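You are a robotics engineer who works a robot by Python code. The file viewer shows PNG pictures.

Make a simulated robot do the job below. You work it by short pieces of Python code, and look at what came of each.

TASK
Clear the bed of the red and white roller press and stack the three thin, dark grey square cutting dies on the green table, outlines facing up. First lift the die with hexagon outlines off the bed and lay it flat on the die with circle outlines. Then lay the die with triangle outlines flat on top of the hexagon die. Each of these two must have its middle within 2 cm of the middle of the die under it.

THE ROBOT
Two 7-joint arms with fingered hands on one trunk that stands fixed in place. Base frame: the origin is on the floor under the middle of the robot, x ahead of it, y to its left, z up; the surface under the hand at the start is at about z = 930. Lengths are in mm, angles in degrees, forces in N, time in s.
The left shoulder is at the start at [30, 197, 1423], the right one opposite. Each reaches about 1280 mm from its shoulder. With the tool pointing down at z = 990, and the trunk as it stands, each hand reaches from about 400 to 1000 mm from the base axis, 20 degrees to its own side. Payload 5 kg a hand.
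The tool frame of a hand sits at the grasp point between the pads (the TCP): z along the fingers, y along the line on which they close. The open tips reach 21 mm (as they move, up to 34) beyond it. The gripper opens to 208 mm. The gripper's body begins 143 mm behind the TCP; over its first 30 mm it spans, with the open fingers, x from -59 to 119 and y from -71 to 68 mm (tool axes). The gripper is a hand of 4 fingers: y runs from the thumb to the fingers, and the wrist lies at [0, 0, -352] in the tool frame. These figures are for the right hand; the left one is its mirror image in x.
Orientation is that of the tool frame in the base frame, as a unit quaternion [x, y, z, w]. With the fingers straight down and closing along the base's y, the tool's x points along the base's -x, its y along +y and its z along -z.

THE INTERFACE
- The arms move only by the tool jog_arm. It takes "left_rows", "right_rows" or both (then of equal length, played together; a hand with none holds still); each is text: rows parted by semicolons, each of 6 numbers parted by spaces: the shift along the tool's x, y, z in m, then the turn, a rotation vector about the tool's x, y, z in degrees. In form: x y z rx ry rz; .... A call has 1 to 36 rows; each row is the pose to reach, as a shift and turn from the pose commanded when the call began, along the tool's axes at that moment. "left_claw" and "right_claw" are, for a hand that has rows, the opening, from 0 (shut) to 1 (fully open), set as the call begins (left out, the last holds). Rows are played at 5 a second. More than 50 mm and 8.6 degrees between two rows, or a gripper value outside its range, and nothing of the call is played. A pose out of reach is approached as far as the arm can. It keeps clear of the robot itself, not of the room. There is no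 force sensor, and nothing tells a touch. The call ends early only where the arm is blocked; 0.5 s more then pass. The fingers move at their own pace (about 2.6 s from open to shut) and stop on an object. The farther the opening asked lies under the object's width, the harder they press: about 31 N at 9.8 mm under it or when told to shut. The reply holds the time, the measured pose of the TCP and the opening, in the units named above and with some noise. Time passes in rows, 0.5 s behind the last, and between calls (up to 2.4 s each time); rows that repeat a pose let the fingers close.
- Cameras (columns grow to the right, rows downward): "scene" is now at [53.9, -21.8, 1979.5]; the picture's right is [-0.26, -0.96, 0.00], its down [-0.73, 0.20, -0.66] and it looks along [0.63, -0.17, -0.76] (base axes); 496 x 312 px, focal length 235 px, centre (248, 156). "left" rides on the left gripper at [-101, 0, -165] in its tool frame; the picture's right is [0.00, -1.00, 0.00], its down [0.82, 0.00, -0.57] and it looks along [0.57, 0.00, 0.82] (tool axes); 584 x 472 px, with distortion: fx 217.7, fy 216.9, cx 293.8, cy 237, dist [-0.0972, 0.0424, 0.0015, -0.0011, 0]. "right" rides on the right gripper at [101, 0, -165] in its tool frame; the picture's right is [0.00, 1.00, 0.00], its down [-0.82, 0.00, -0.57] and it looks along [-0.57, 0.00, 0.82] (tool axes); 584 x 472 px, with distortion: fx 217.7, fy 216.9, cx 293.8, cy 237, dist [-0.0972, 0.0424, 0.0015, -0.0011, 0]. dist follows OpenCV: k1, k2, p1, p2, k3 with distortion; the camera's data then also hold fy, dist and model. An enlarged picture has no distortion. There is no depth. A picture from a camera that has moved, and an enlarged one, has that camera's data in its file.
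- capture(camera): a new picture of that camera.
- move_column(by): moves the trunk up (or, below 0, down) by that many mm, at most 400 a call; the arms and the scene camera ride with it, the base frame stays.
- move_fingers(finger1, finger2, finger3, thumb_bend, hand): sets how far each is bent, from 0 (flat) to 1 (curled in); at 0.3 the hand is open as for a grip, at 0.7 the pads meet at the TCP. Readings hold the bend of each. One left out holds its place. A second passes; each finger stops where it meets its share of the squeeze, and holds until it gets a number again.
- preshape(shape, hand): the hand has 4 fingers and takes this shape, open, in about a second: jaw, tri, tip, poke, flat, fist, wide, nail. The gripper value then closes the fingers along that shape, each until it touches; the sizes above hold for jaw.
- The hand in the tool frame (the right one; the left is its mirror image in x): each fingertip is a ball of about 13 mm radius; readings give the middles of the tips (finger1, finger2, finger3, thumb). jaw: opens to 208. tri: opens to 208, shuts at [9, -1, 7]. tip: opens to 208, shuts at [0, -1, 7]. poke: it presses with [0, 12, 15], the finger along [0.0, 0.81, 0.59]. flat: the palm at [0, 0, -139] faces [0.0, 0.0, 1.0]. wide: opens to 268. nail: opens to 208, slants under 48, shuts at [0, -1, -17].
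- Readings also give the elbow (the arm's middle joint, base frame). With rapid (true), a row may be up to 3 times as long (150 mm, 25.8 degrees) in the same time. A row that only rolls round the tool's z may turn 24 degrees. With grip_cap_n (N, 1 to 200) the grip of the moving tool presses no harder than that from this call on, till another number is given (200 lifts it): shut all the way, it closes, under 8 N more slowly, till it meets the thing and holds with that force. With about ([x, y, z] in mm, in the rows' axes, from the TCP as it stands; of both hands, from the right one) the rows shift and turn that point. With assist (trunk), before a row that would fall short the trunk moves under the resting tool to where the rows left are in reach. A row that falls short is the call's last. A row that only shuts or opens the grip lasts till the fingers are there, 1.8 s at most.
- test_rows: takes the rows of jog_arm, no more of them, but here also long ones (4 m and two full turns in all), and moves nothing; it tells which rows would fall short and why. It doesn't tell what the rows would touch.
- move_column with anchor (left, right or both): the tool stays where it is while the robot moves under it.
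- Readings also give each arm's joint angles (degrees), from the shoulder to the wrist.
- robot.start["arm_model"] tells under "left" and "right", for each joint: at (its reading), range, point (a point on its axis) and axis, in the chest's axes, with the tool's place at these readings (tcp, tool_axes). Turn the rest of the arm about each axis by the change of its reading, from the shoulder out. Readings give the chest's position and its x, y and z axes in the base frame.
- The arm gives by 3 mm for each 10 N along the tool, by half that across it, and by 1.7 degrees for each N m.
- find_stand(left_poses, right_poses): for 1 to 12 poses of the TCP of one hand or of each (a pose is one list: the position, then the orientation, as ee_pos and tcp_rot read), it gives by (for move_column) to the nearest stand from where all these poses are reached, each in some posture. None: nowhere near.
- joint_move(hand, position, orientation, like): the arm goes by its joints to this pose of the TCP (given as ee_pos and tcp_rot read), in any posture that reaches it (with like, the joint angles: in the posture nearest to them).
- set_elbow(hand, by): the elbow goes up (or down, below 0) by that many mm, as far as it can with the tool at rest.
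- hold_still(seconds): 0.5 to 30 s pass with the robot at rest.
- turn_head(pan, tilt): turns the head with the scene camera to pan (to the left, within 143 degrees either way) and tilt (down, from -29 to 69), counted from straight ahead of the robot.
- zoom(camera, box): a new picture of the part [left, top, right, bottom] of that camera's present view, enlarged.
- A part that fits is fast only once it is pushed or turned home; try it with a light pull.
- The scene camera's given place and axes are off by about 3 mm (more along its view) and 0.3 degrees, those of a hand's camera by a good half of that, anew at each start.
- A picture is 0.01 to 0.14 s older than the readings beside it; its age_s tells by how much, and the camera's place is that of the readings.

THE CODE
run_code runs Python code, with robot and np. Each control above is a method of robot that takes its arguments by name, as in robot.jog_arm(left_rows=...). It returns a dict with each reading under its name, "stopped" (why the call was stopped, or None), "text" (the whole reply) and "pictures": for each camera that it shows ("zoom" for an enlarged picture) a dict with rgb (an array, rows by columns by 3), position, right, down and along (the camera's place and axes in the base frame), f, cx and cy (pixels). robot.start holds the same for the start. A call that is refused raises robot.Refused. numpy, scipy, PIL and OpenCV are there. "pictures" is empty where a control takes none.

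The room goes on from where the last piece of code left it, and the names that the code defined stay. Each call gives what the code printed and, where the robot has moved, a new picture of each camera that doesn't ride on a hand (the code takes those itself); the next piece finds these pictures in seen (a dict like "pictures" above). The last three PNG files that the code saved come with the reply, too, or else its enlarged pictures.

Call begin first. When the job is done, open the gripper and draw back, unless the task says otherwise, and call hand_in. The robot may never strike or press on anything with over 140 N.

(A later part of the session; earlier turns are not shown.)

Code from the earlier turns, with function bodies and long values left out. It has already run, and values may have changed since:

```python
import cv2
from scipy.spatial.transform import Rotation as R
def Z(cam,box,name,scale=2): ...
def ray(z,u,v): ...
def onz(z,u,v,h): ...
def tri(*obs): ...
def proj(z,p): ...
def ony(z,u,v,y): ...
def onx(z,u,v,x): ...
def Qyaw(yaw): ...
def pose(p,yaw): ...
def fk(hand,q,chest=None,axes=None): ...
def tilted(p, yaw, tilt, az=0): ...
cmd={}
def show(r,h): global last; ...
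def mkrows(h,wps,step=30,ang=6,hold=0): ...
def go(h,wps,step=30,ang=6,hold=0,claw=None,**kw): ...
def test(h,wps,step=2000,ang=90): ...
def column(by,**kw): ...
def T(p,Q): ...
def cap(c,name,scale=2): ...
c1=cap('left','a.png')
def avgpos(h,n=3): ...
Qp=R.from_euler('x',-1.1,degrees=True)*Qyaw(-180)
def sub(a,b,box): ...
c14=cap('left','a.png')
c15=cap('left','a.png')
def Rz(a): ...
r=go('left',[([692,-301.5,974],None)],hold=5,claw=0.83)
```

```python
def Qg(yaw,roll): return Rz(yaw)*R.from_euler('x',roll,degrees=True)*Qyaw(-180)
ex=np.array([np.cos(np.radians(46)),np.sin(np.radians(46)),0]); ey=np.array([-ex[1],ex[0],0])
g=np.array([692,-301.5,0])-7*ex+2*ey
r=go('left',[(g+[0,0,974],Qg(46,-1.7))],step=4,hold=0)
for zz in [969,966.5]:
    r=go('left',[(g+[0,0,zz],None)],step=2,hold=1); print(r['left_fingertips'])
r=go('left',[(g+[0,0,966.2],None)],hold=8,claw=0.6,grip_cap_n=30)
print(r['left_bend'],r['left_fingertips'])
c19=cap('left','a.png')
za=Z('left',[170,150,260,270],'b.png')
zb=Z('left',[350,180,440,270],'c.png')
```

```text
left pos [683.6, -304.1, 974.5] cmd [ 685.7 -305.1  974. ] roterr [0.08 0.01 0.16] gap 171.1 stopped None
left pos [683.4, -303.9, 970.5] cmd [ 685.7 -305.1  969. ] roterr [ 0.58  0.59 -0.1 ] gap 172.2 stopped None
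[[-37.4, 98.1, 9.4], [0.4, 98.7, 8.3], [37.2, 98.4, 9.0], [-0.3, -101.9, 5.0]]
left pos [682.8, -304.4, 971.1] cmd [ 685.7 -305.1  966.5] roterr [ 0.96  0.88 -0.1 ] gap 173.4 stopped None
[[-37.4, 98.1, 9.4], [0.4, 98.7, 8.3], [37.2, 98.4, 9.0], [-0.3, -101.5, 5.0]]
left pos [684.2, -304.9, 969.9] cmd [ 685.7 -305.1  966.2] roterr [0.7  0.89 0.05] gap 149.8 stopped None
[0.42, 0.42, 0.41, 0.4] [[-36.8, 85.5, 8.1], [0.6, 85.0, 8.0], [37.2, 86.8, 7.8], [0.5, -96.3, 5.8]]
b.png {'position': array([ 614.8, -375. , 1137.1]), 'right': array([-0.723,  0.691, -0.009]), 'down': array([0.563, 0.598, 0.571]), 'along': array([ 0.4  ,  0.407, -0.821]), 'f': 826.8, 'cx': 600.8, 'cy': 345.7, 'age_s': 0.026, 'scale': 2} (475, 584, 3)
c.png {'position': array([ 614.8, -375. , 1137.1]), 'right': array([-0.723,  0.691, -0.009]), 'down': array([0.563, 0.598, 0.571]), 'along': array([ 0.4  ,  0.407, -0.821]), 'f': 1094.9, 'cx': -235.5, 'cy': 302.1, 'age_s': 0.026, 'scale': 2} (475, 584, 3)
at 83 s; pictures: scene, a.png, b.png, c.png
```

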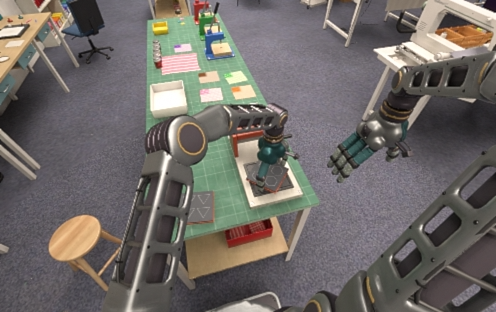

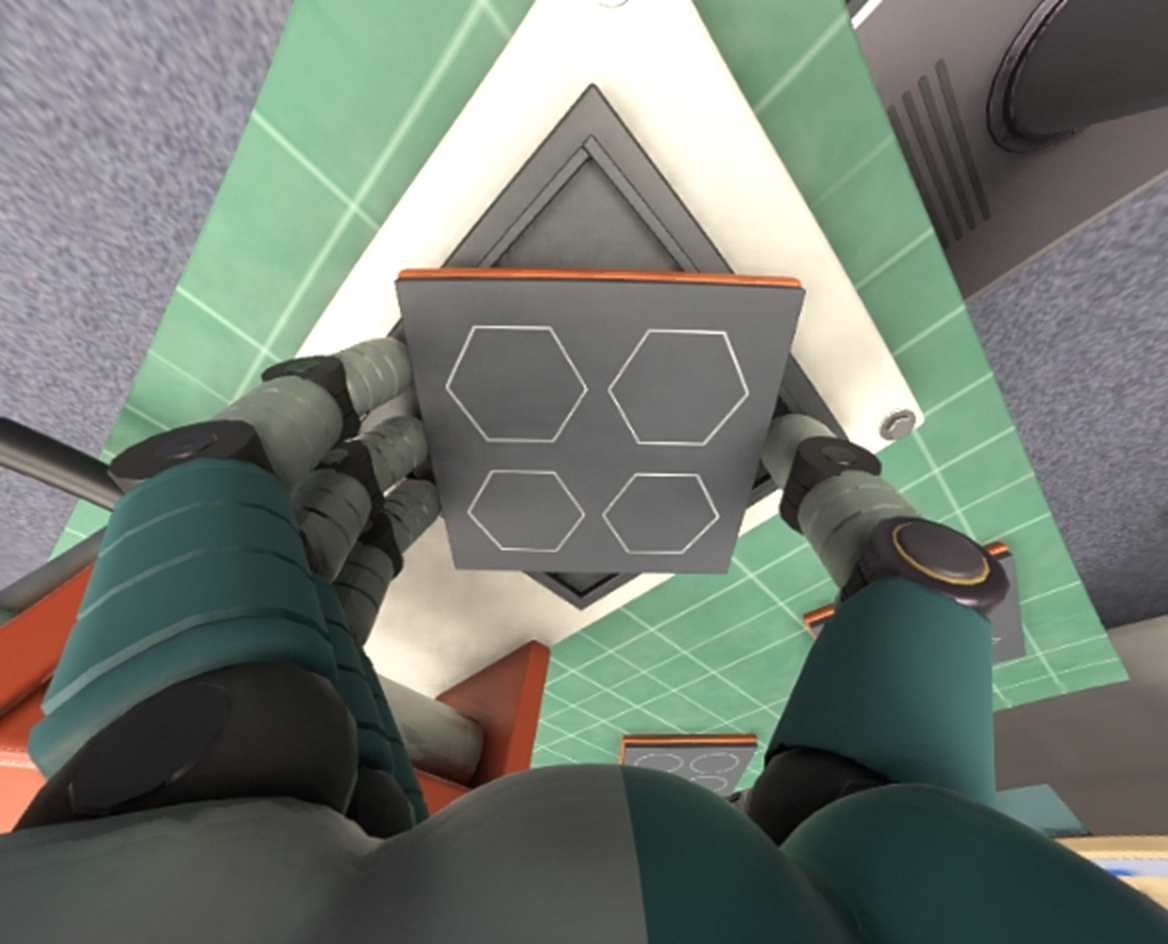

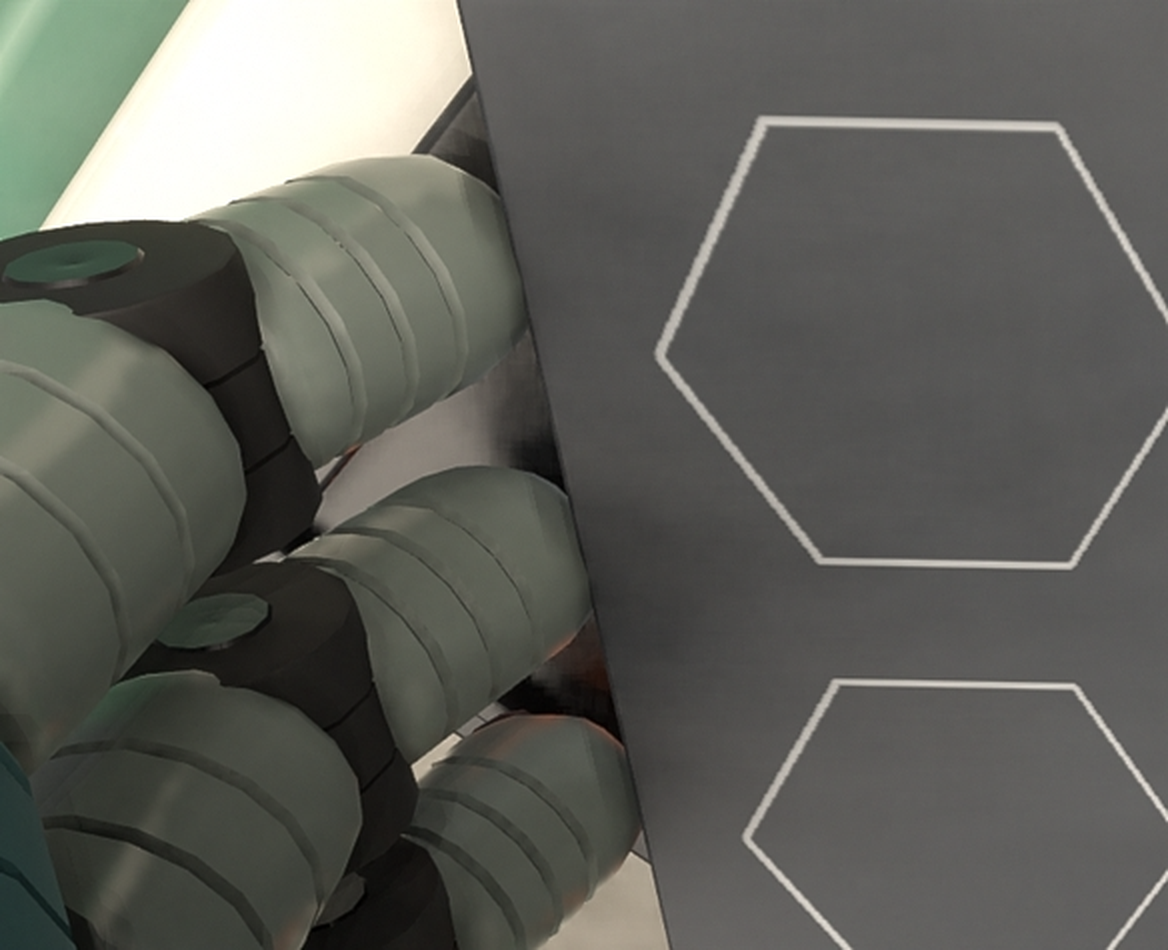

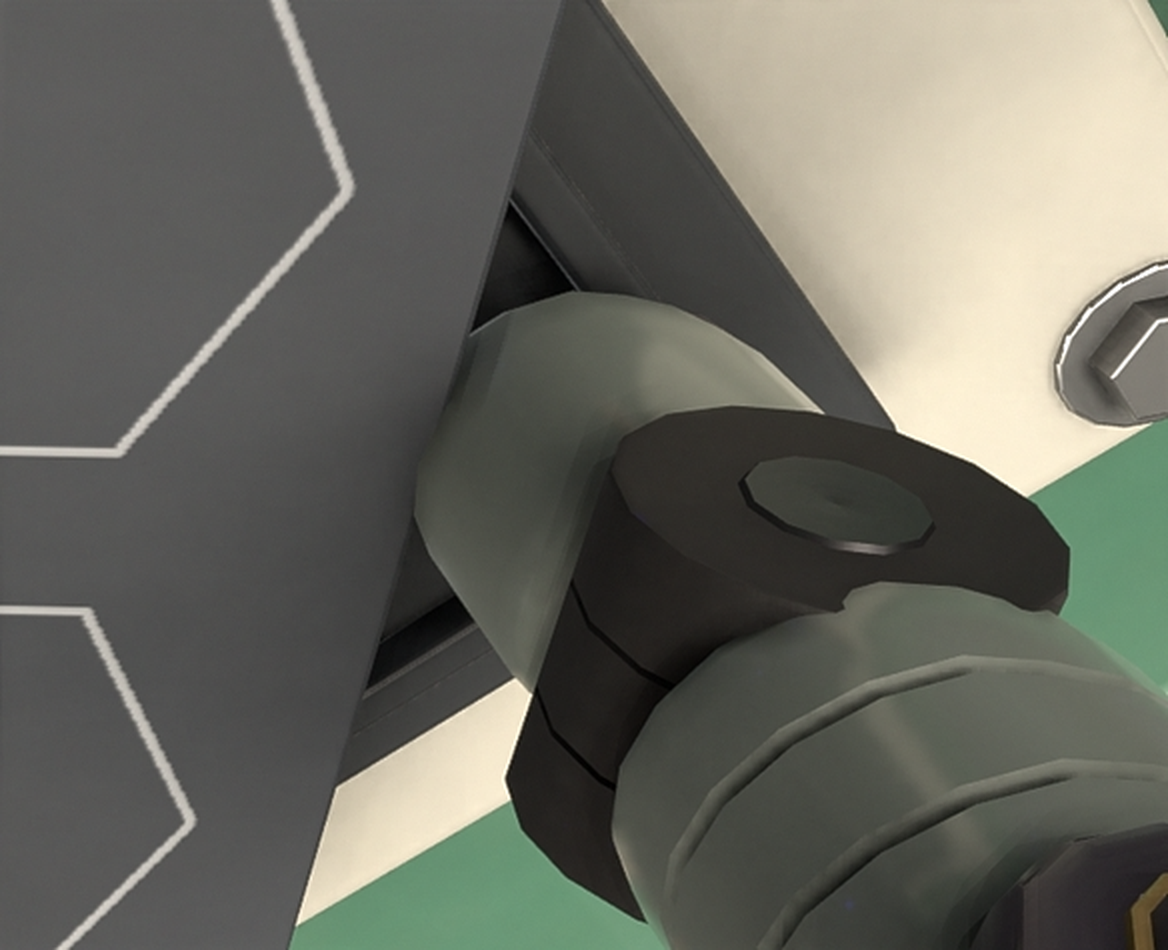

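```python
r=go('left',[(g+[0,0,973],None)],step=1.5,hold=1)
c20=cap('left','a.png'); print(sub(c19,c20,(228,160,372,280)))
g2=g-12*ey
r=go('left',[(g2+[0,0,973],None)],step=3,hold=0)
r=go('left',[(g2+[0,0,969.5],None)],step=1.5,hold=0)
r=go('left',[(g2+[0,0,969.5],None)],hold=4,claw=0.79)
print(r['left_fingertips'])
c21=cap('left','b.png')
z16=Z('scene',[235,140,315,200],'c.png')
```

```text
left pos [685.1, -304.4, 971.4] cmd [ 685.7 -305.1  973. ] roterr [0.24 0.2  0.16] gap 145.9 stopped None
[[ 0.997  0.     0.127]
 [ 0.002  0.996 -0.464]]
left pos [692.8, -312.3, 972.7] cmd [ 694.3 -313.5  973. ] roterr [0.3  0.35 0.05] gap 144.6 stopped None
left pos [692.7, -312.4, 972.3] cmd [ 694.3 -313.5  969.5] roterr [ 0.58  0.59 -0.1 ] gap 144.6 stopped None
left pos [693.1, -313.0, 967.9] cmd [ 694.3 -313.5  969.5] roterr [-0.07  0.07 -0.1 ] gap 165.5 stopped None
[[-36.9, 95.5, 8.6], [0.3, 96.7, 8.0], [36.5, 94.6, 7.7], [-0.1, -97.6, 6.5]]
c.png {'position': array([  52.1,  -26.1, 1881.6]), 'right': array([-0.265, -0.964, -0.002]), 'down': array([-0.728,  0.201, -0.656]), 'along': array([ 0.633, -0.172, -0.755]), 'f': 1219.8, 'cx': 107.6, 'cy': 83.2, 'age_s': 0.04, 'scale': 2} (312, 496, 3)
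at 90 s; pictures: scene, a.png, b.png, c.png
```

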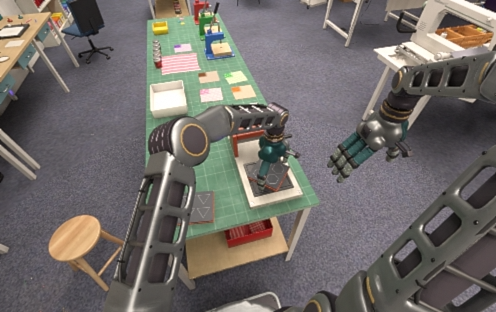

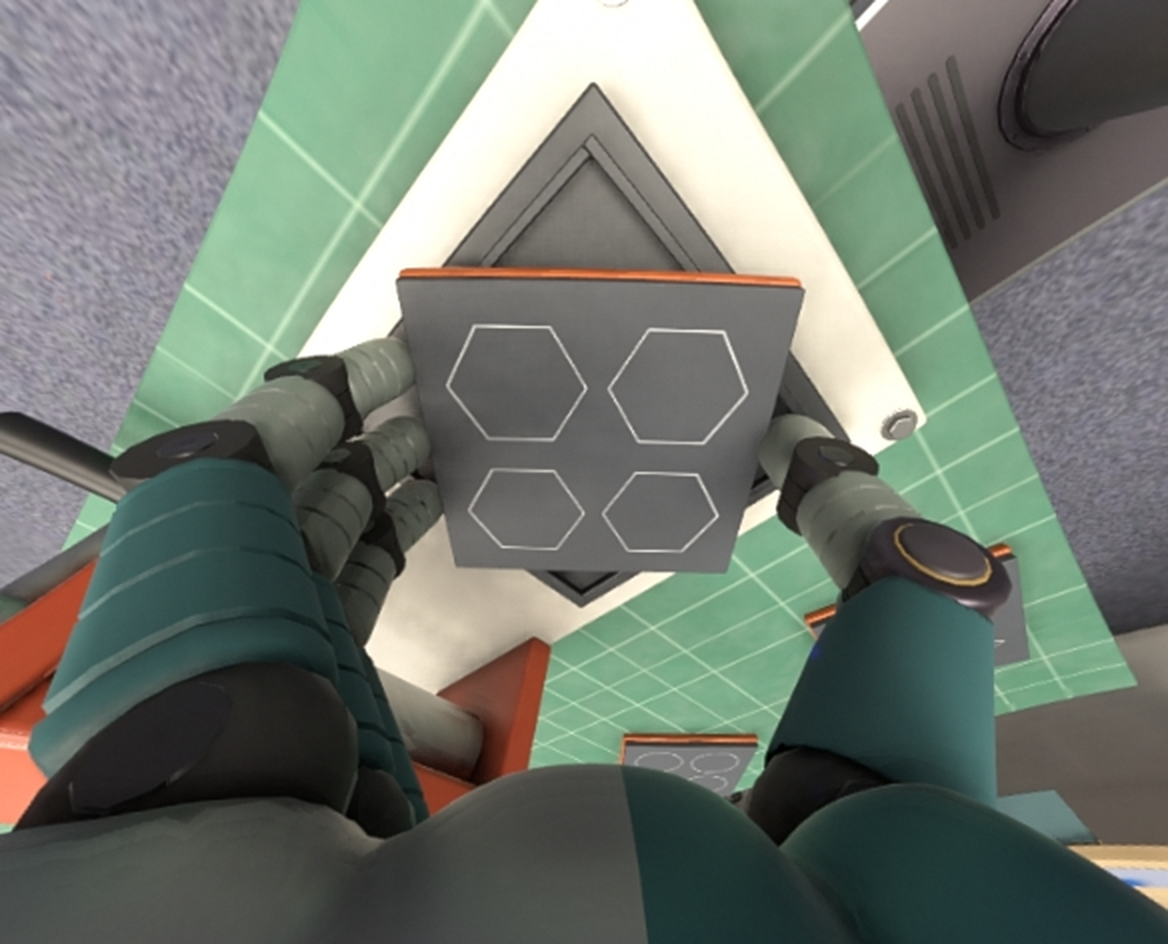

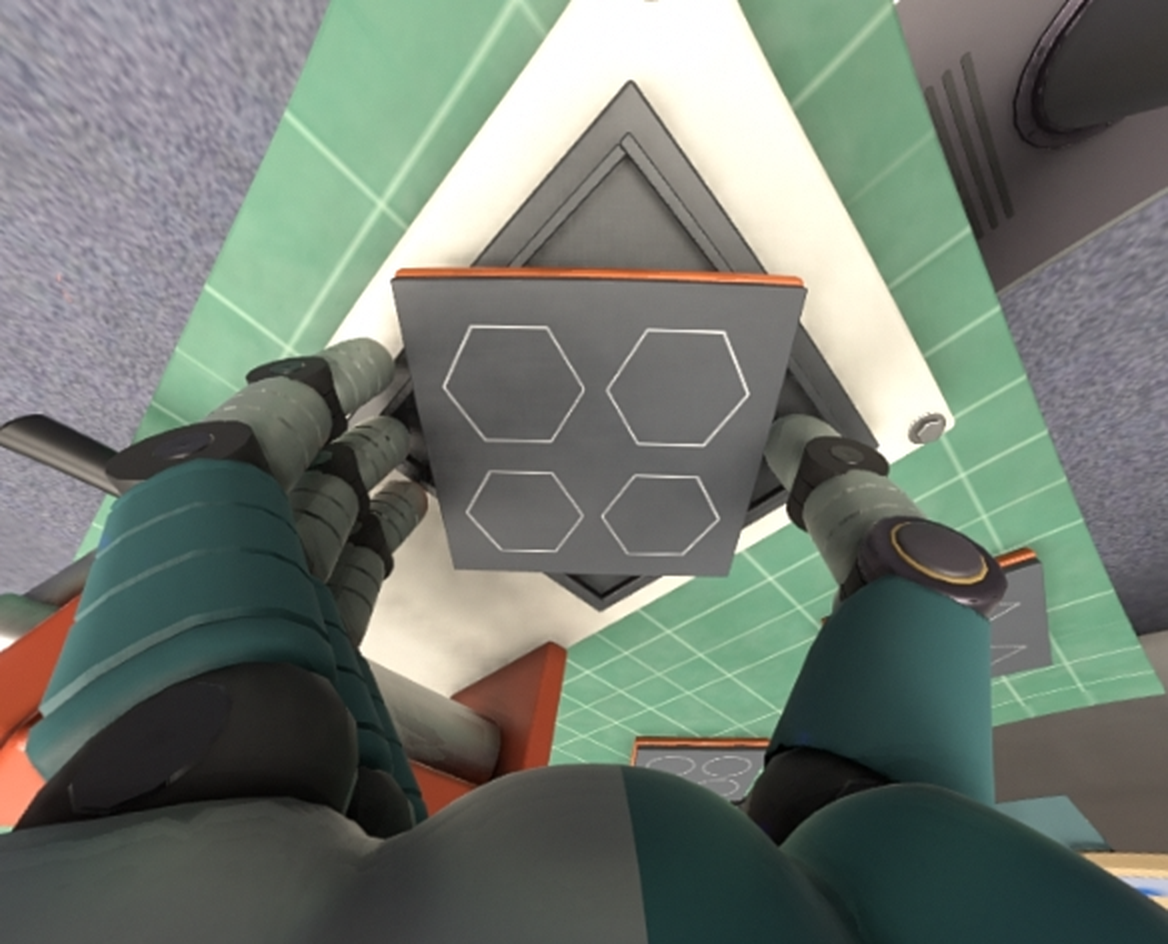

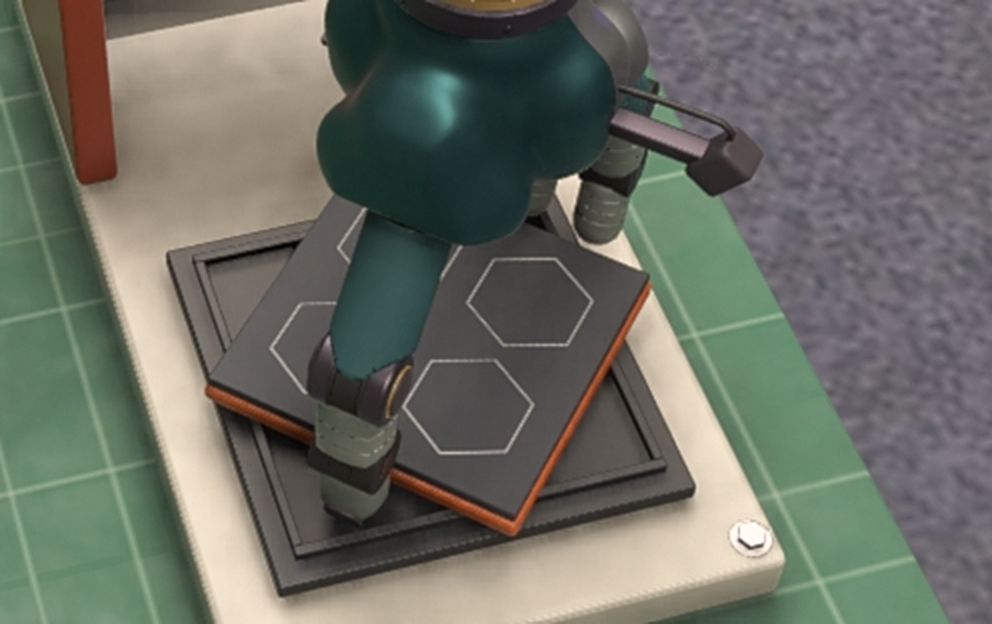

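```python
g3=g2+3.5*ey
r=go('left',[(g3+[0,0,970],Qg(46,-2.0))],step=2,hold=0)
for zz in [968,966.5,965]:
    r=go('left',[(g3+[0,0,zz],None)],step=2,hold=1); print(r['left_fingertips'])
    if r['left_ee_pos'][2]-zz>1.2: break
c22=cap('left','a.png')
```

```text
left pos [689.8, -310.6, 969.6] cmd [ 691.8 -311.1  970. ] roterr [ 0.11 -0.23 -0.1 ] gap 164.4 stopped None
left pos [690.8, -311.1, 967.3] cmd [ 691.8 -311.1  968. ] roterr [ 0.32 -0.14 -0.2 ] gap 164.4 stopped None
[[-36.9, 95.5, 8.6], [0.3, 96.7, 8.0], [36.5, 94.6, 7.7], [0.1, -97.0, 6.0]]
left pos [690.8, -311.3, 967.4] cmd [ 691.8 -311.1  966.5] roterr [ 0.42 -0.1  -0.2 ] gap 164.6 stopped None
[[-36.9, 95.5, 8.6], [0.2, 94.5, 8.0], [36.5, 94.6, 7.7], [0.1, -97.0, 6.0]]
left pos [692.3, -311.1, 968.2] cmd [ 691.8 -311.1  965. ] roterr [ 0.06 -0.12  0.05] gap 164.0 stopped None
[[-36.9, 95.5, 8.6], [0.2, 94.5, 8.0], [36.5, 94.6, 7.7], [0.4, -98.1, 4.4]]
at 94 s; pictures: scene, a.png
```

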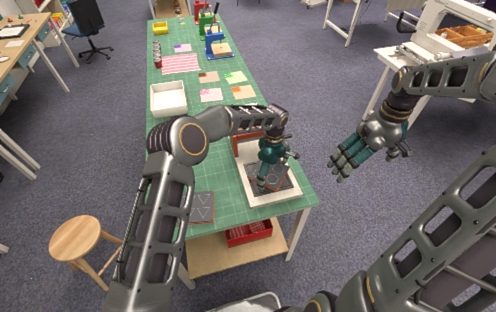

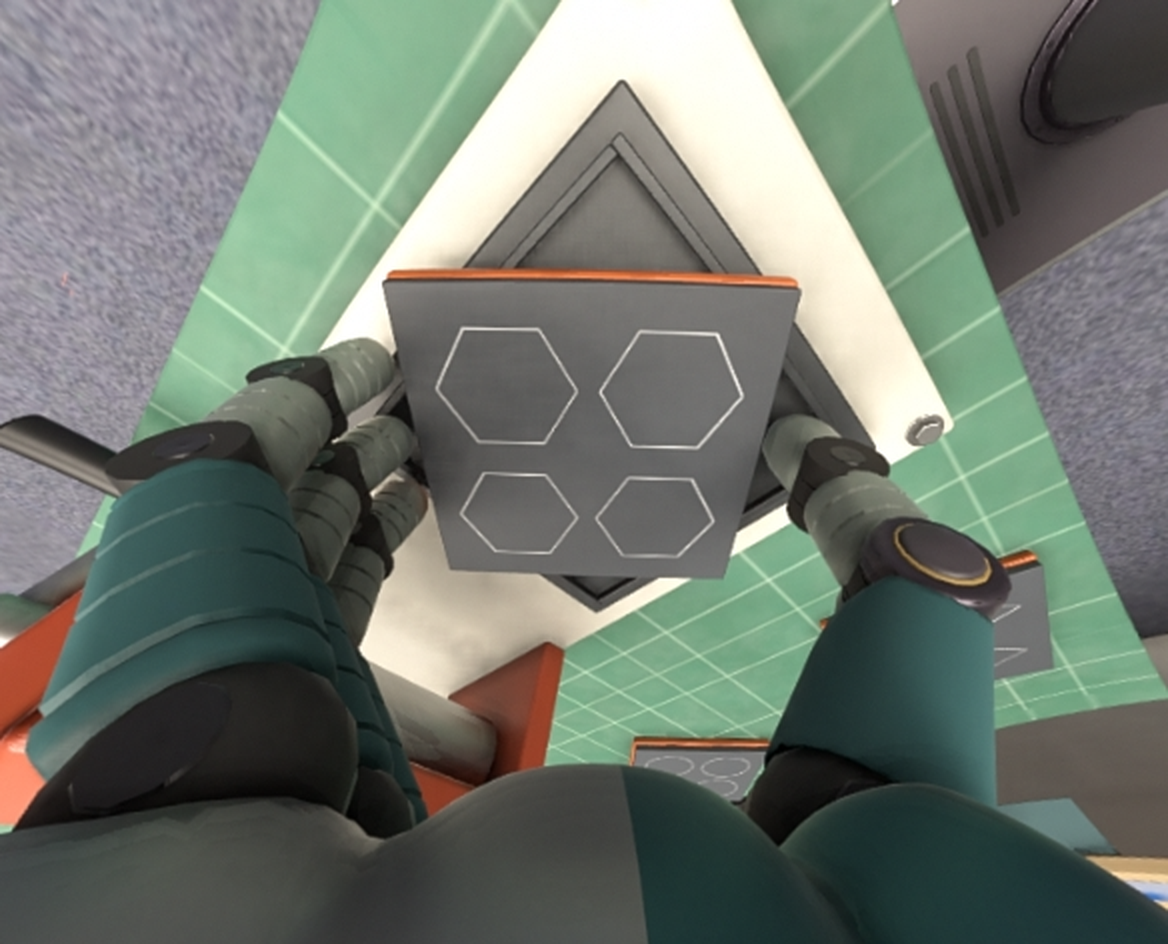

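```python
r=go('left',[(g3+[0,0,967],None)],step=2,hold=0)
r=go('left',[(g3+[0,0,967],None)],hold=8,claw=0.6,grip_cap_n=20)
print(r['left_bend'],r['left_fingertips'])
c23=cap('left','a.png')
r=go('left',[(g3+[0,0,975],None)],step=1.5,hold=2)
print(r['left_bend'],r['left_fingertips'])
c24=cap('left','a.png'); print(sub(c23,c24,(222,160,372,282)))
za=Z('left',[170,150,260,270],'b.png')
zb=Z('left',[350,180,440,270],'c.png')
```

```text
left pos [692.1, -311.0, 968.4] cmd [ 691.8 -311.1  967. ] roterr [ 0.1  -0.23  0.06] gap 164.2 stopped None
left pos [690.3, -310.7, 967.8] cmd [ 691.8 -311.1  967. ] roterr [ 0.32 -0.14 -0.09] gap 151.1 stopped None
[0.41, 0.41, 0.41, 0.41] [[-37.1, 87.1, 7.7], [0.7, 88.1, 7.8], [37.2, 88.3, 7.8], [0.3, -92.8, 6.0]]
left pos [688.9, -310.5, 973.6] cmd [ 691.8 -311.1  975. ] roterr [ 0.16 -0.08  0.05] gap 150.6 stopped None
[0.41, 0.41, 0.41, 0.41] [[-37.8, 87.2, 9.0], [0.1, 86.9, 9.1], [37.5, 86.8, 8.1], [0.3, -92.8, 6.0]]
[[ 0.996 -0.     0.457]
 [-0.003  0.995  0.087]]
b.png {'position': array([ 616.6, -379.5, 1139.1]), 'right': array([-0.722,  0.691, -0.034]), 'down': array([0.551, 0.605, 0.574]), 'along': array([ 0.417,  0.396, -0.818]), 'f': 826.8, 'cx': 600.8, 'cy': 345.7, 'age_s': 0.015, 'scale': 2} (475, 584, 3)
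c.png {'position': array([ 616.6, -379.5, 1139.1]), 'right': array([-0.722,  0.691, -0.034]), 'down': array([0.551, 0.605, 0.574]), 'along': array([ 0.417,  0.396, -0.818]), 'f': 1094.9, 'cx': -235.5, 'cy': 302.1, 'age_s': 0.015, 'scale': 2} (475, 584, 3)
at 98 s; pictures: scene, a.png, b.png, c.png
```

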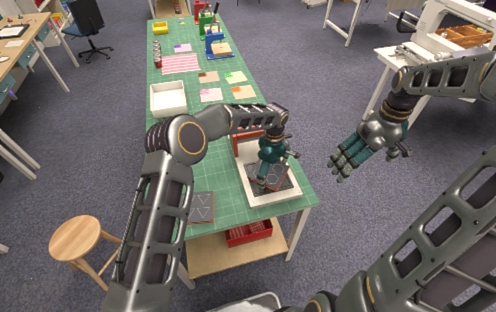

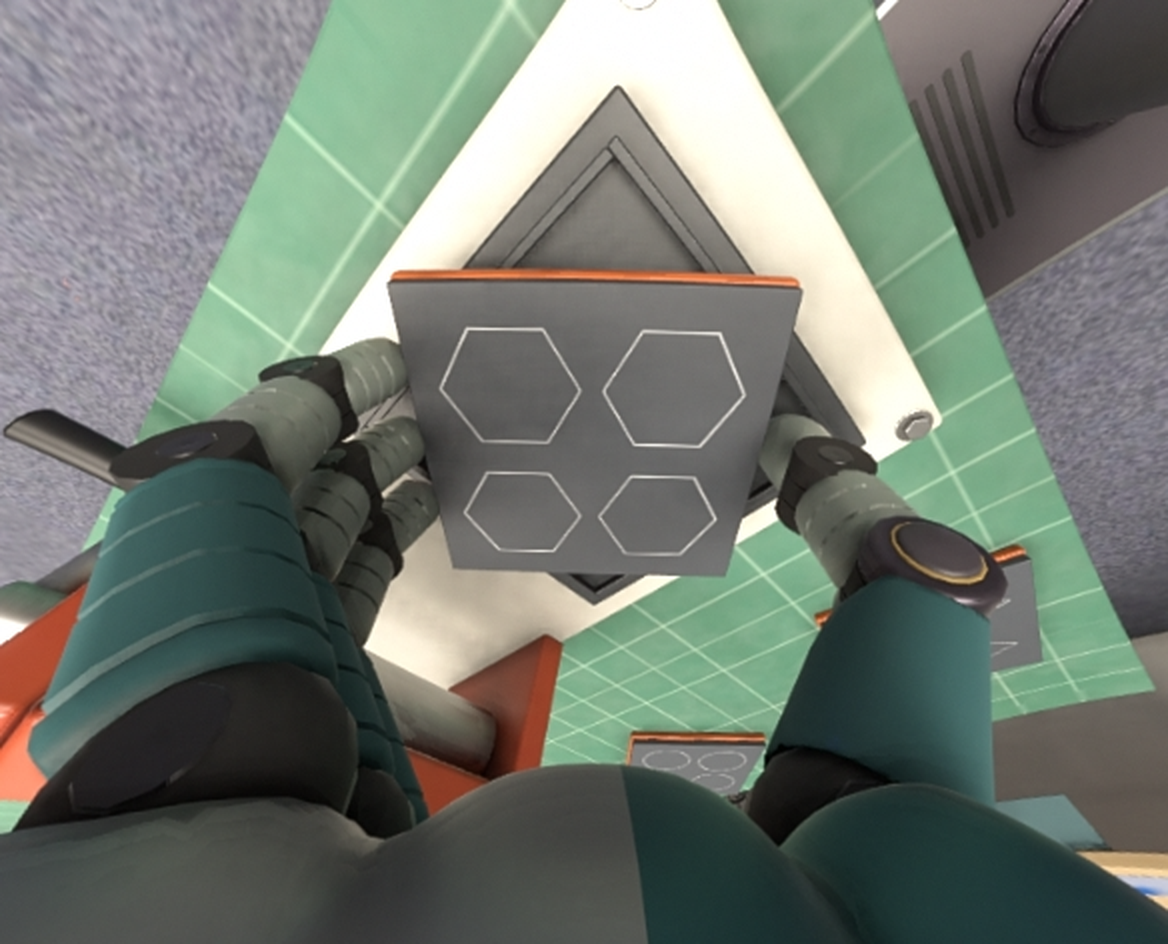

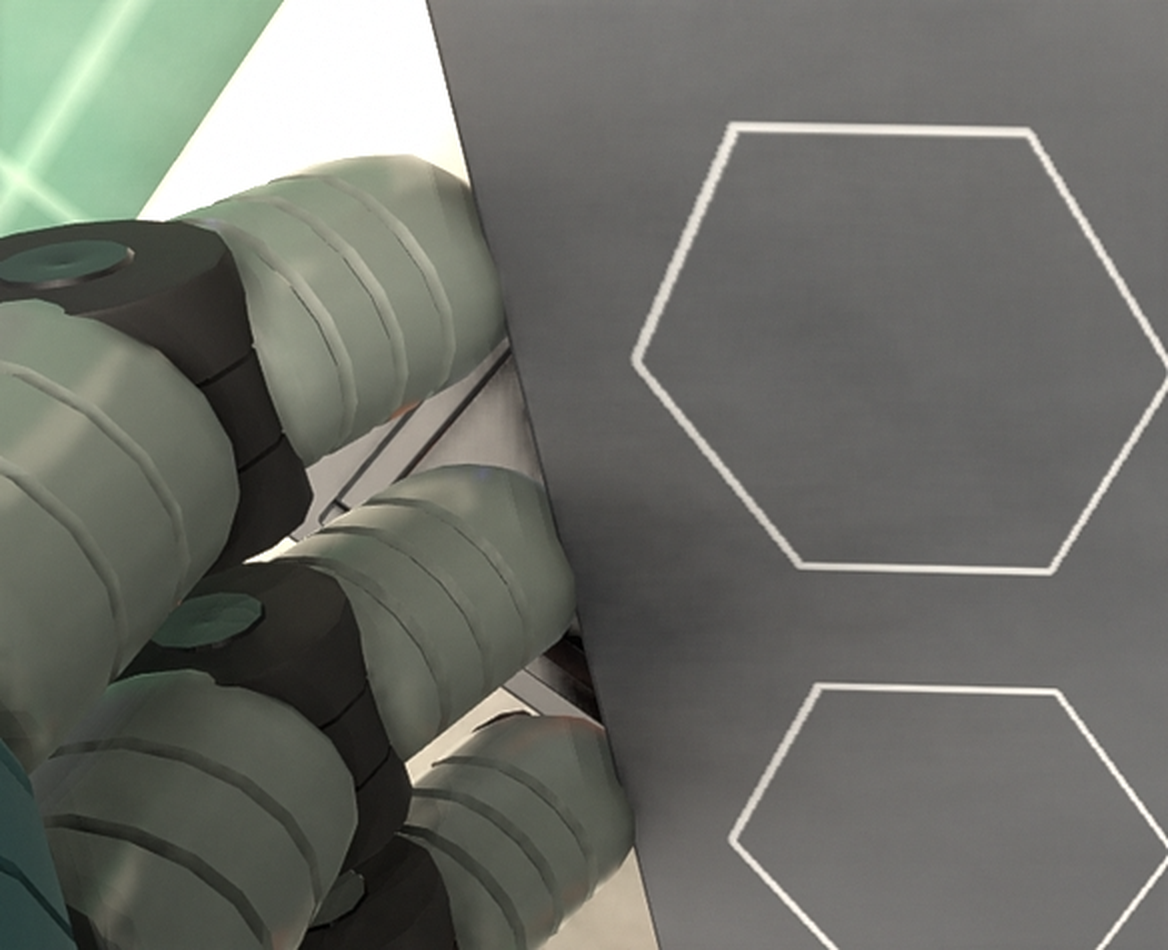

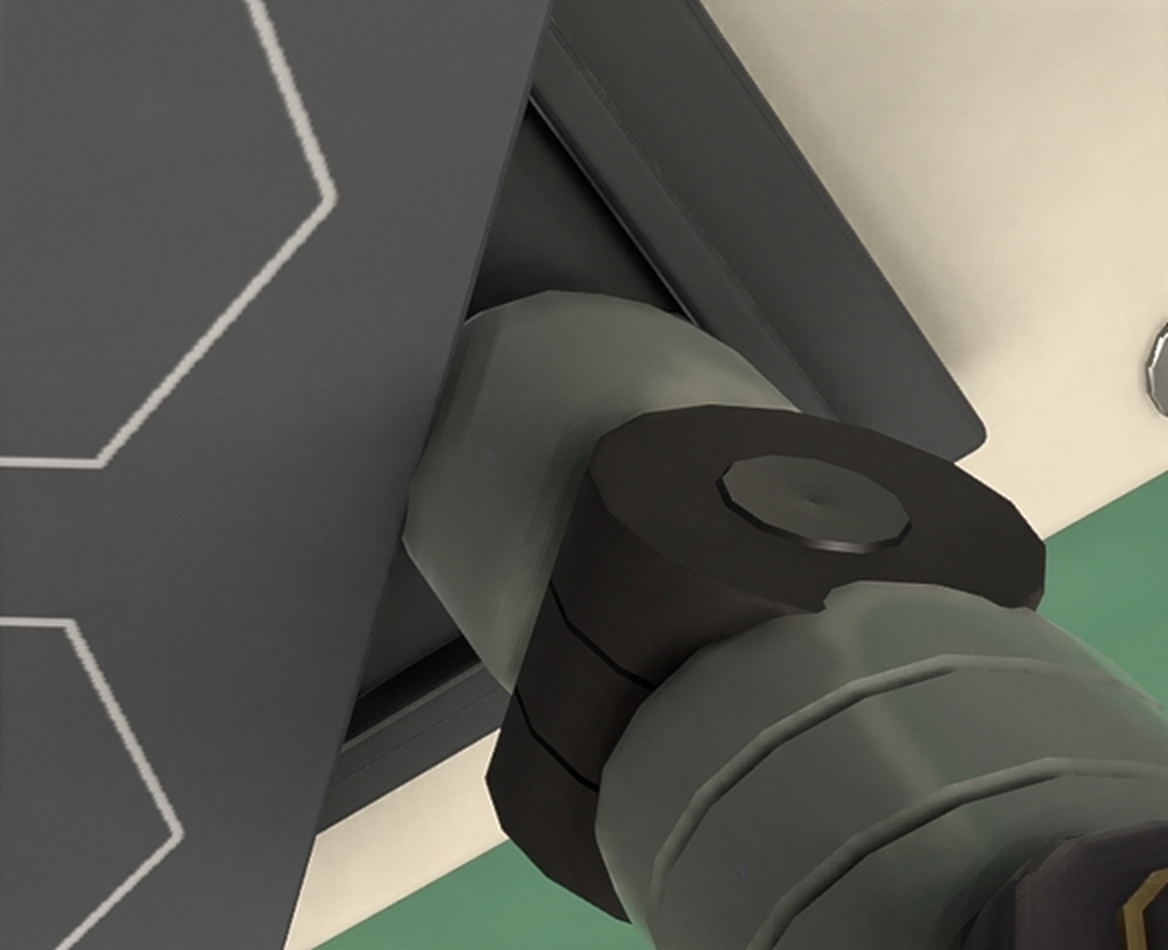

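```python
w=[(g3+[0,0,983],None),(g3+[0,0,975],None),(g3+[0,0,983],None),(g3+[0,0,975],None),(g3+[0,12,976],None),(g3+[0,-6,976],None),(g3+[-12,6,976],None),(g3+[0,0,976],None)]
r=go('left',w,step=12,hold=2)
c25=cap('left','a.png'); print(sub(c24,c25,(222,160,372,282)))
r=go('left',[(g3+[0,0,996],None)],step=3,hold=2)
c26=cap('left','a.png'); print(sub(c24,c26,(222,160,372,282)))
print(r['left_bend'],r['left_fingertips'])
z16=Z('scene',[235,140,315,200],'c.png')
```

```text
left pos [692.1, -312.4, 975.2] cmd [ 691.8 -311.1  976. ] roterr [ 0.16 -0.08  0.05] gap 150.5 stopped None
[[ 1.     0.001  0.006]
 [-0.     0.999 -0.007]]
left pos [690.3, -311.1, 996.3] cmd [ 691.8 -311.1  996. ] roterr [ 0.16 -0.08  0.05] gap 150.5 stopped None
[[ 1.     0.003 -0.11 ]
 [ 0.     1.    -0.103]]
[0.41, 0.41, 0.41, 0.41] [[-37.8, 87.2, 9.0], [0.1, 86.9, 9.1], [37.5, 86.8, 8.1], [0.3, -92.8, 6.0]]
c.png {'position': array([  52.4,  -26.4, 1881.6]), 'right': array([-0.265, -0.964, -0.002]), 'down': array([-0.728,  0.201, -0.655]), 'along': array([ 0.632, -0.172, -0.755]), 'f': 1219.8, 'cx': 107.6, 'cy': 83.2, 'age_s': 0.045, 'scale': 2} (312, 496, 3)
at 103 s; pictures: scene, a.png, c.png
```

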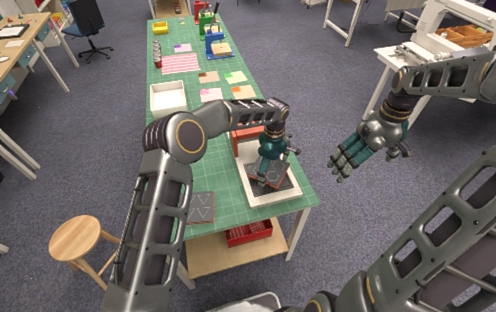

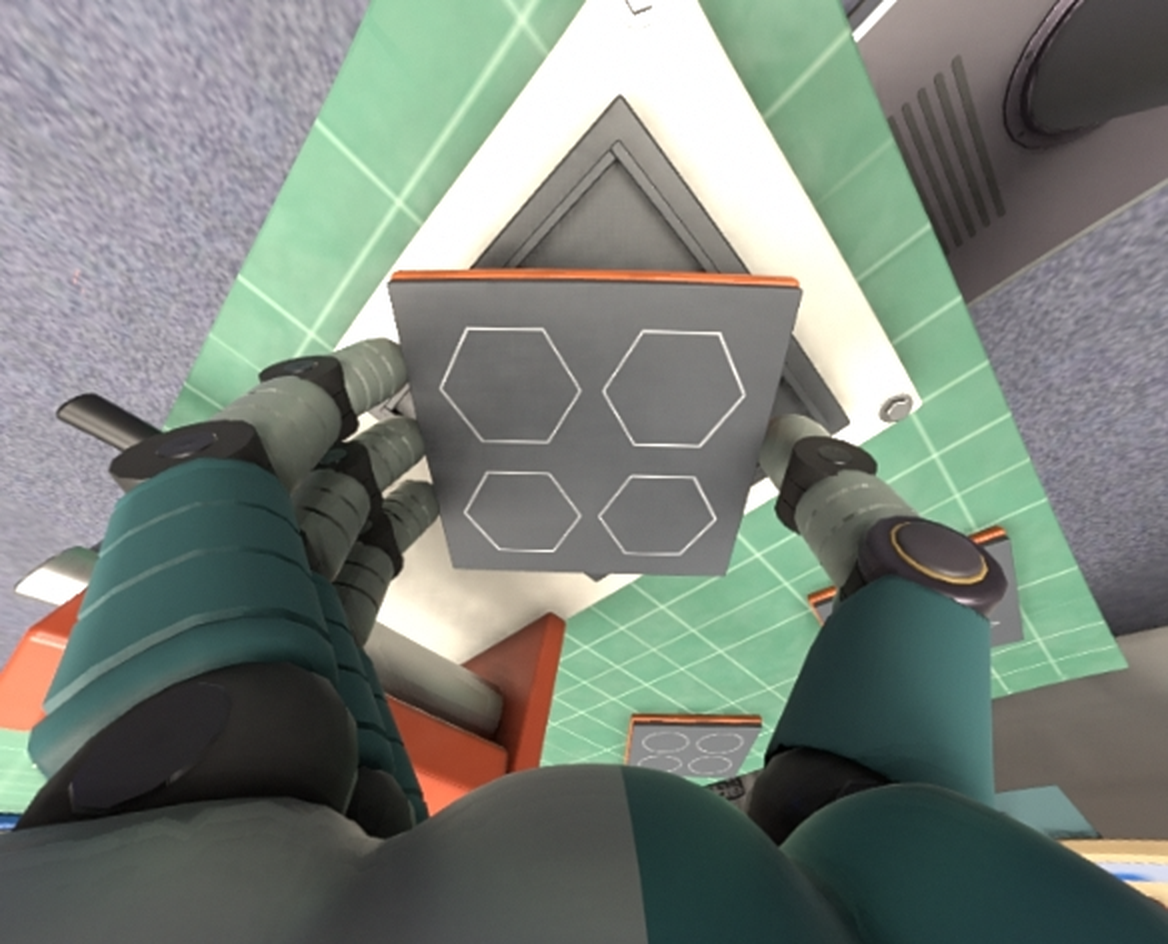

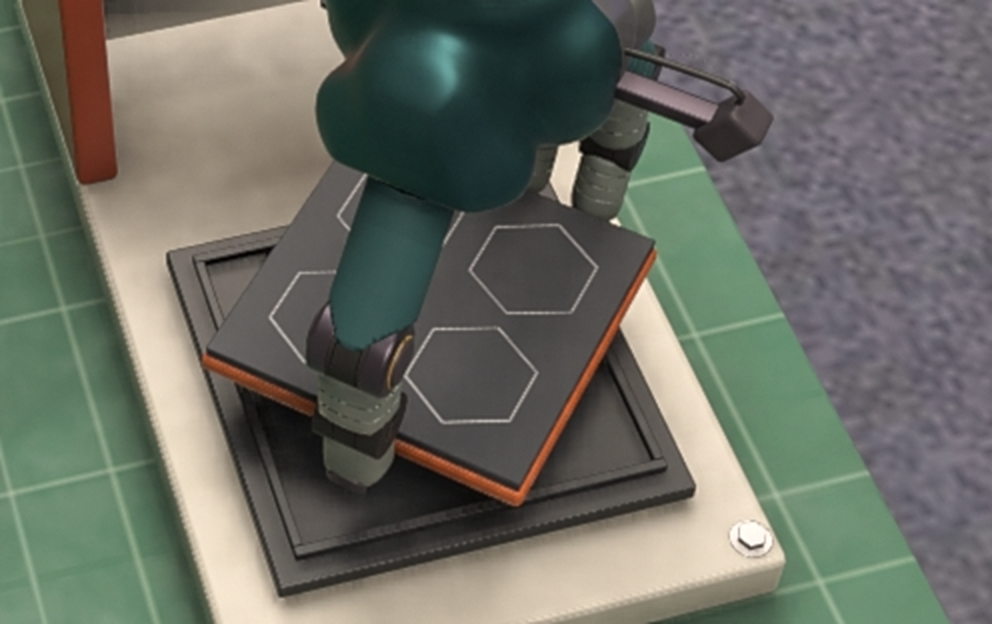

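```python
r=go('left',[([680,-300,996],None),([665,-270,996],None)],step=8)
r=go('left',[([665,-20,996],None),([700,40,985],None)],step=12,hold=0)
c27=cap('left','a.png'); print(sub(c24,c27,(222,160,372,282)))
if r['left_finger_gap']>147:
    r=go('left',[([900,125,968],None)],step=12,hold=1)
    print(r['left_joint angles'])
    c28=cap('left','b.png'); print(sub(c24,c28,(222,160,372,282)))
```

```text
left pos [662.9, -267.8, 994.8] cmd [ 665. -270.  996.] roterr [ 0.17 -0.08 -0.1 ] gap 150.5 stopped None
left pos [697.6, 40.5, 985.2] cmd [700.  40. 985.] roterr [ 0.32 -0.14 -0.09] gap 150.5 stopped None
[[ 1.     0.003 -0.143]
 [-0.001  1.    -0.003]]
left pos [898.9, 126.8, 968.4] cmd [900. 125. 968.] roterr [ 0.46 -0.2   0.06] gap 150.1 stopped None
[4.0, 65.8, 18.3, 55.3, -39.9, 65.4, -21.8]
[[ 0.999  0.004 -0.184]
 [-0.001  1.    -0.064]]
at 116 s; pictures: scene, a.png, b.png
```

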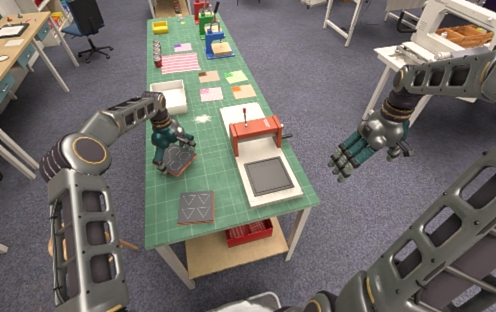

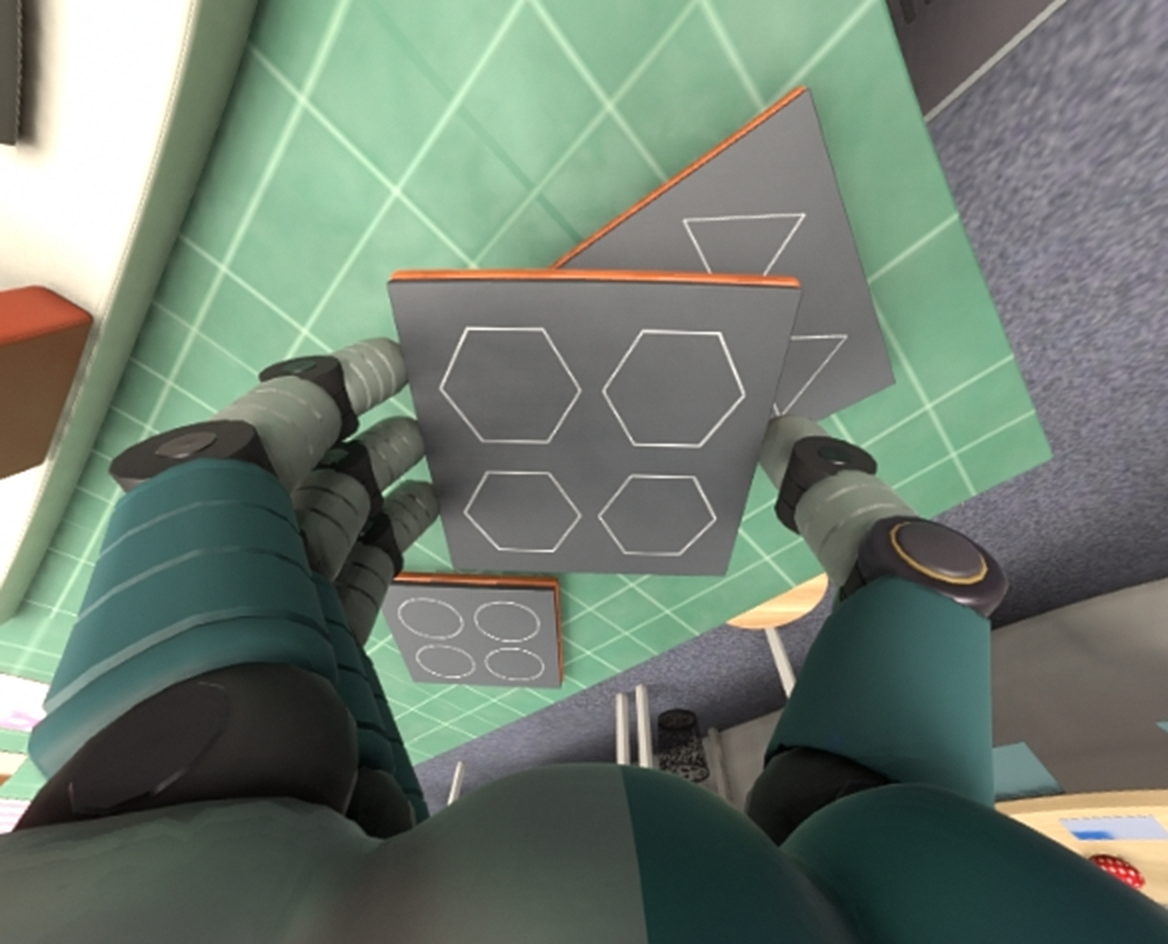

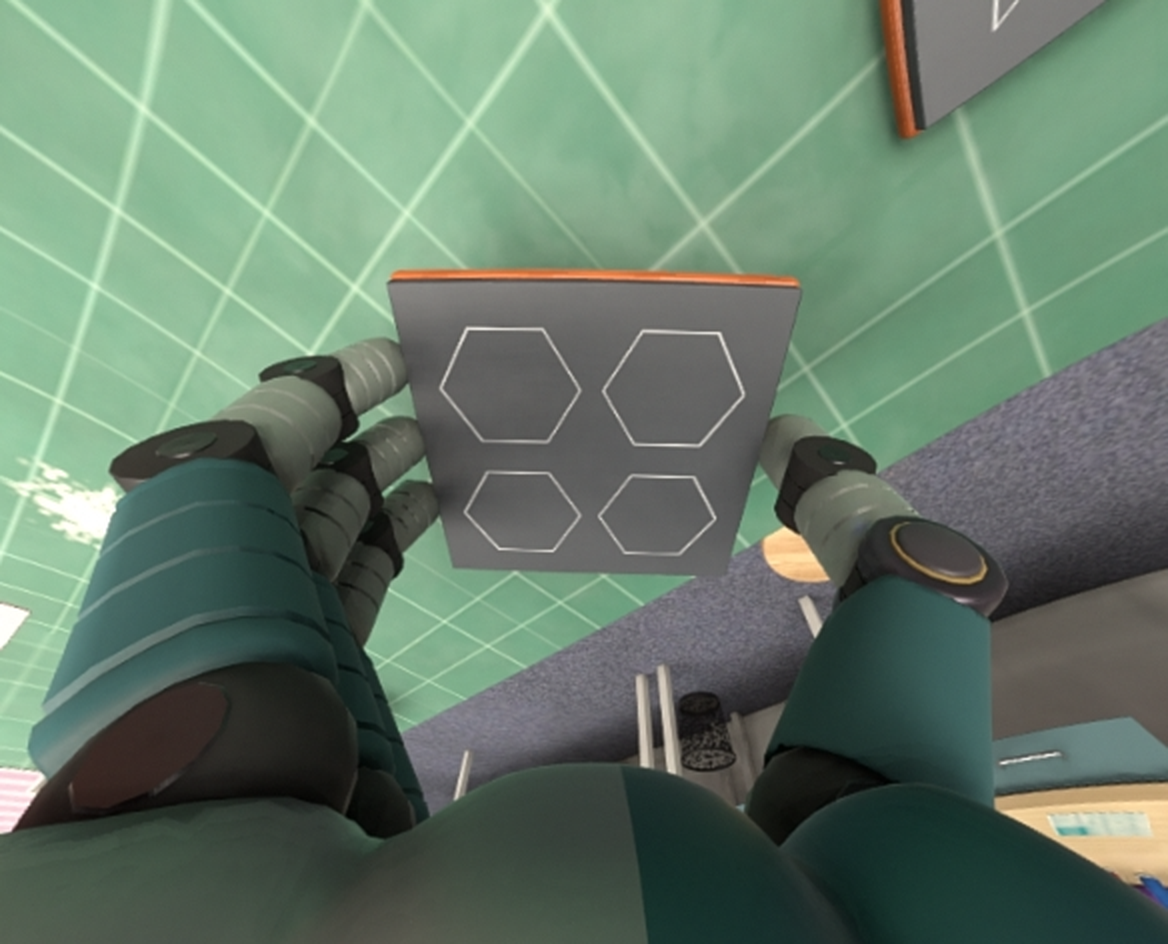

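```python
def pnp(z,pix,w=155):
    obj=np.array([[-1,-1,0],[-1,1,0],[1,1,0],[1,-1,0]],float)*w/2
    B=np.array([z['right'],z['down'],z['along']])
    n=[]
    for u,v in pix:
        o,d=ray(z,u,v); d=B@d; n.append(d[:2]/d[2])
    ok,rv,tv=cv2.solvePnP(obj,np.array(n),np.eye(3),None,flags=cv2.SOLVEPNP_IPPE)
    rv,tv=cv2.solvePnPRefineLM(obj,np.array(n),np.eye(3),None,rv,tv)
    M=B.T@cv2.Rodrigues(rv)[0]; c=B.T@tv.ravel()+z['position']
    return c,M
c,M=pnp(c28,[(389,283),(801,288),(723,575),(454,568)])
print(c,np.degrees(np.arctan2(M[1,0],M[0,0])),M[:,2], c-np.array(r['left_ee_pos']))
off_hex=c-np.array(r['left_ee_pos'])
c_,M_=pnp(c1,[(590,395),(429,253),(585,33),(748,248)]); print('circ',c_,np.degrees(np.arctan2(M_[1,0],M_[0,0])),M_[:,2])
print([onz(c27,*p,914).round(1) for p in [(554,588),(560,687),(414,682)]])
tg=np.array([951.3,151.6,0])-[off_hex[0],off_hex[1],0]+[1.2,-1.5,0]
print(tg)
test('left',[(tg+[0,0,960],None),(tg+[0,0,930],None)])
```

```text
[904.758 133.274 965.101] 45.707952564703724 [-0.012  0.001  1.   ] [ 5.858  6.474 -3.299]
circ [950.957 151.559 911.983] -43.94646215677719 [ 0.004 -0.     1.   ]
[array([844.8, 148.7, 914. ]), array([955.8, 262.4, 914. ]), array([1072.,  156.,  914.])]
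[946.642 143.626   0.   ]
every row is in reach
left fingertips at the last pose, as now bent (base frame): [[982.0, 57.0, 925.0], [1008.0, 84.0, 925.0], [1034.0, 110.0, 926.0], [878.0, 209.0, 922.0]]
at 116 s; pictures: scene
```

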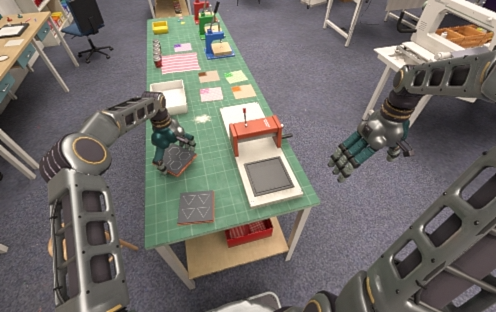

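```python
Qpl=Rz(0.3)*R.from_euler('y',0.4,degrees=True)*R.from_euler('x',-0.1,degrees=True)*cmd['left'][1]
r=go('left',[(tg+[0,0,960],Qpl),(tg+[0,0,944],None)],step=6,hold=2)
print(r['left_joint angles'])
c29=cap('left','a.png'); print(sub(c24,c29,(222,160,372,282)))
z18=Z('scene',[140,130,210,185],'b.png')
c,M=pnp(c29,[(389,283),(801,288),(723,575),(454,568)]); print(c,np.degrees(np.arctan2(M[1,0],M[0,0])),M[:,2])
```

```text
left pos [945.4, 144.6, 946.4] cmd [946.6 143.6 944. ] roterr [ 0.38 -0.17  0.11] gap 150.1 stopped None
[2.9, 76.0, 18.2, 35.0, -38.6, 72.8, -29.5]
[[ 0.999  0.003 -0.094]
 [-0.001  1.    -0.111]]
b.png {'position': array([  53.7,  -23.3, 1877.8]), 'right': array([-0.265, -0.964, -0.   ]), 'down': array([-0.728,  0.2  , -0.655]), 'along': array([ 0.632, -0.173, -0.755]), 'f': 1330.7, 'cx': 662.1, 'cy': 147.5, 'age_s': 0.034, 'scale': 2} (312, 496, 3)
[951.41  150.384 941.252] 46.12247877037258 [-0.004  0.003  1.   ]
at 120 s; pictures: scene, a.png, b.png
```

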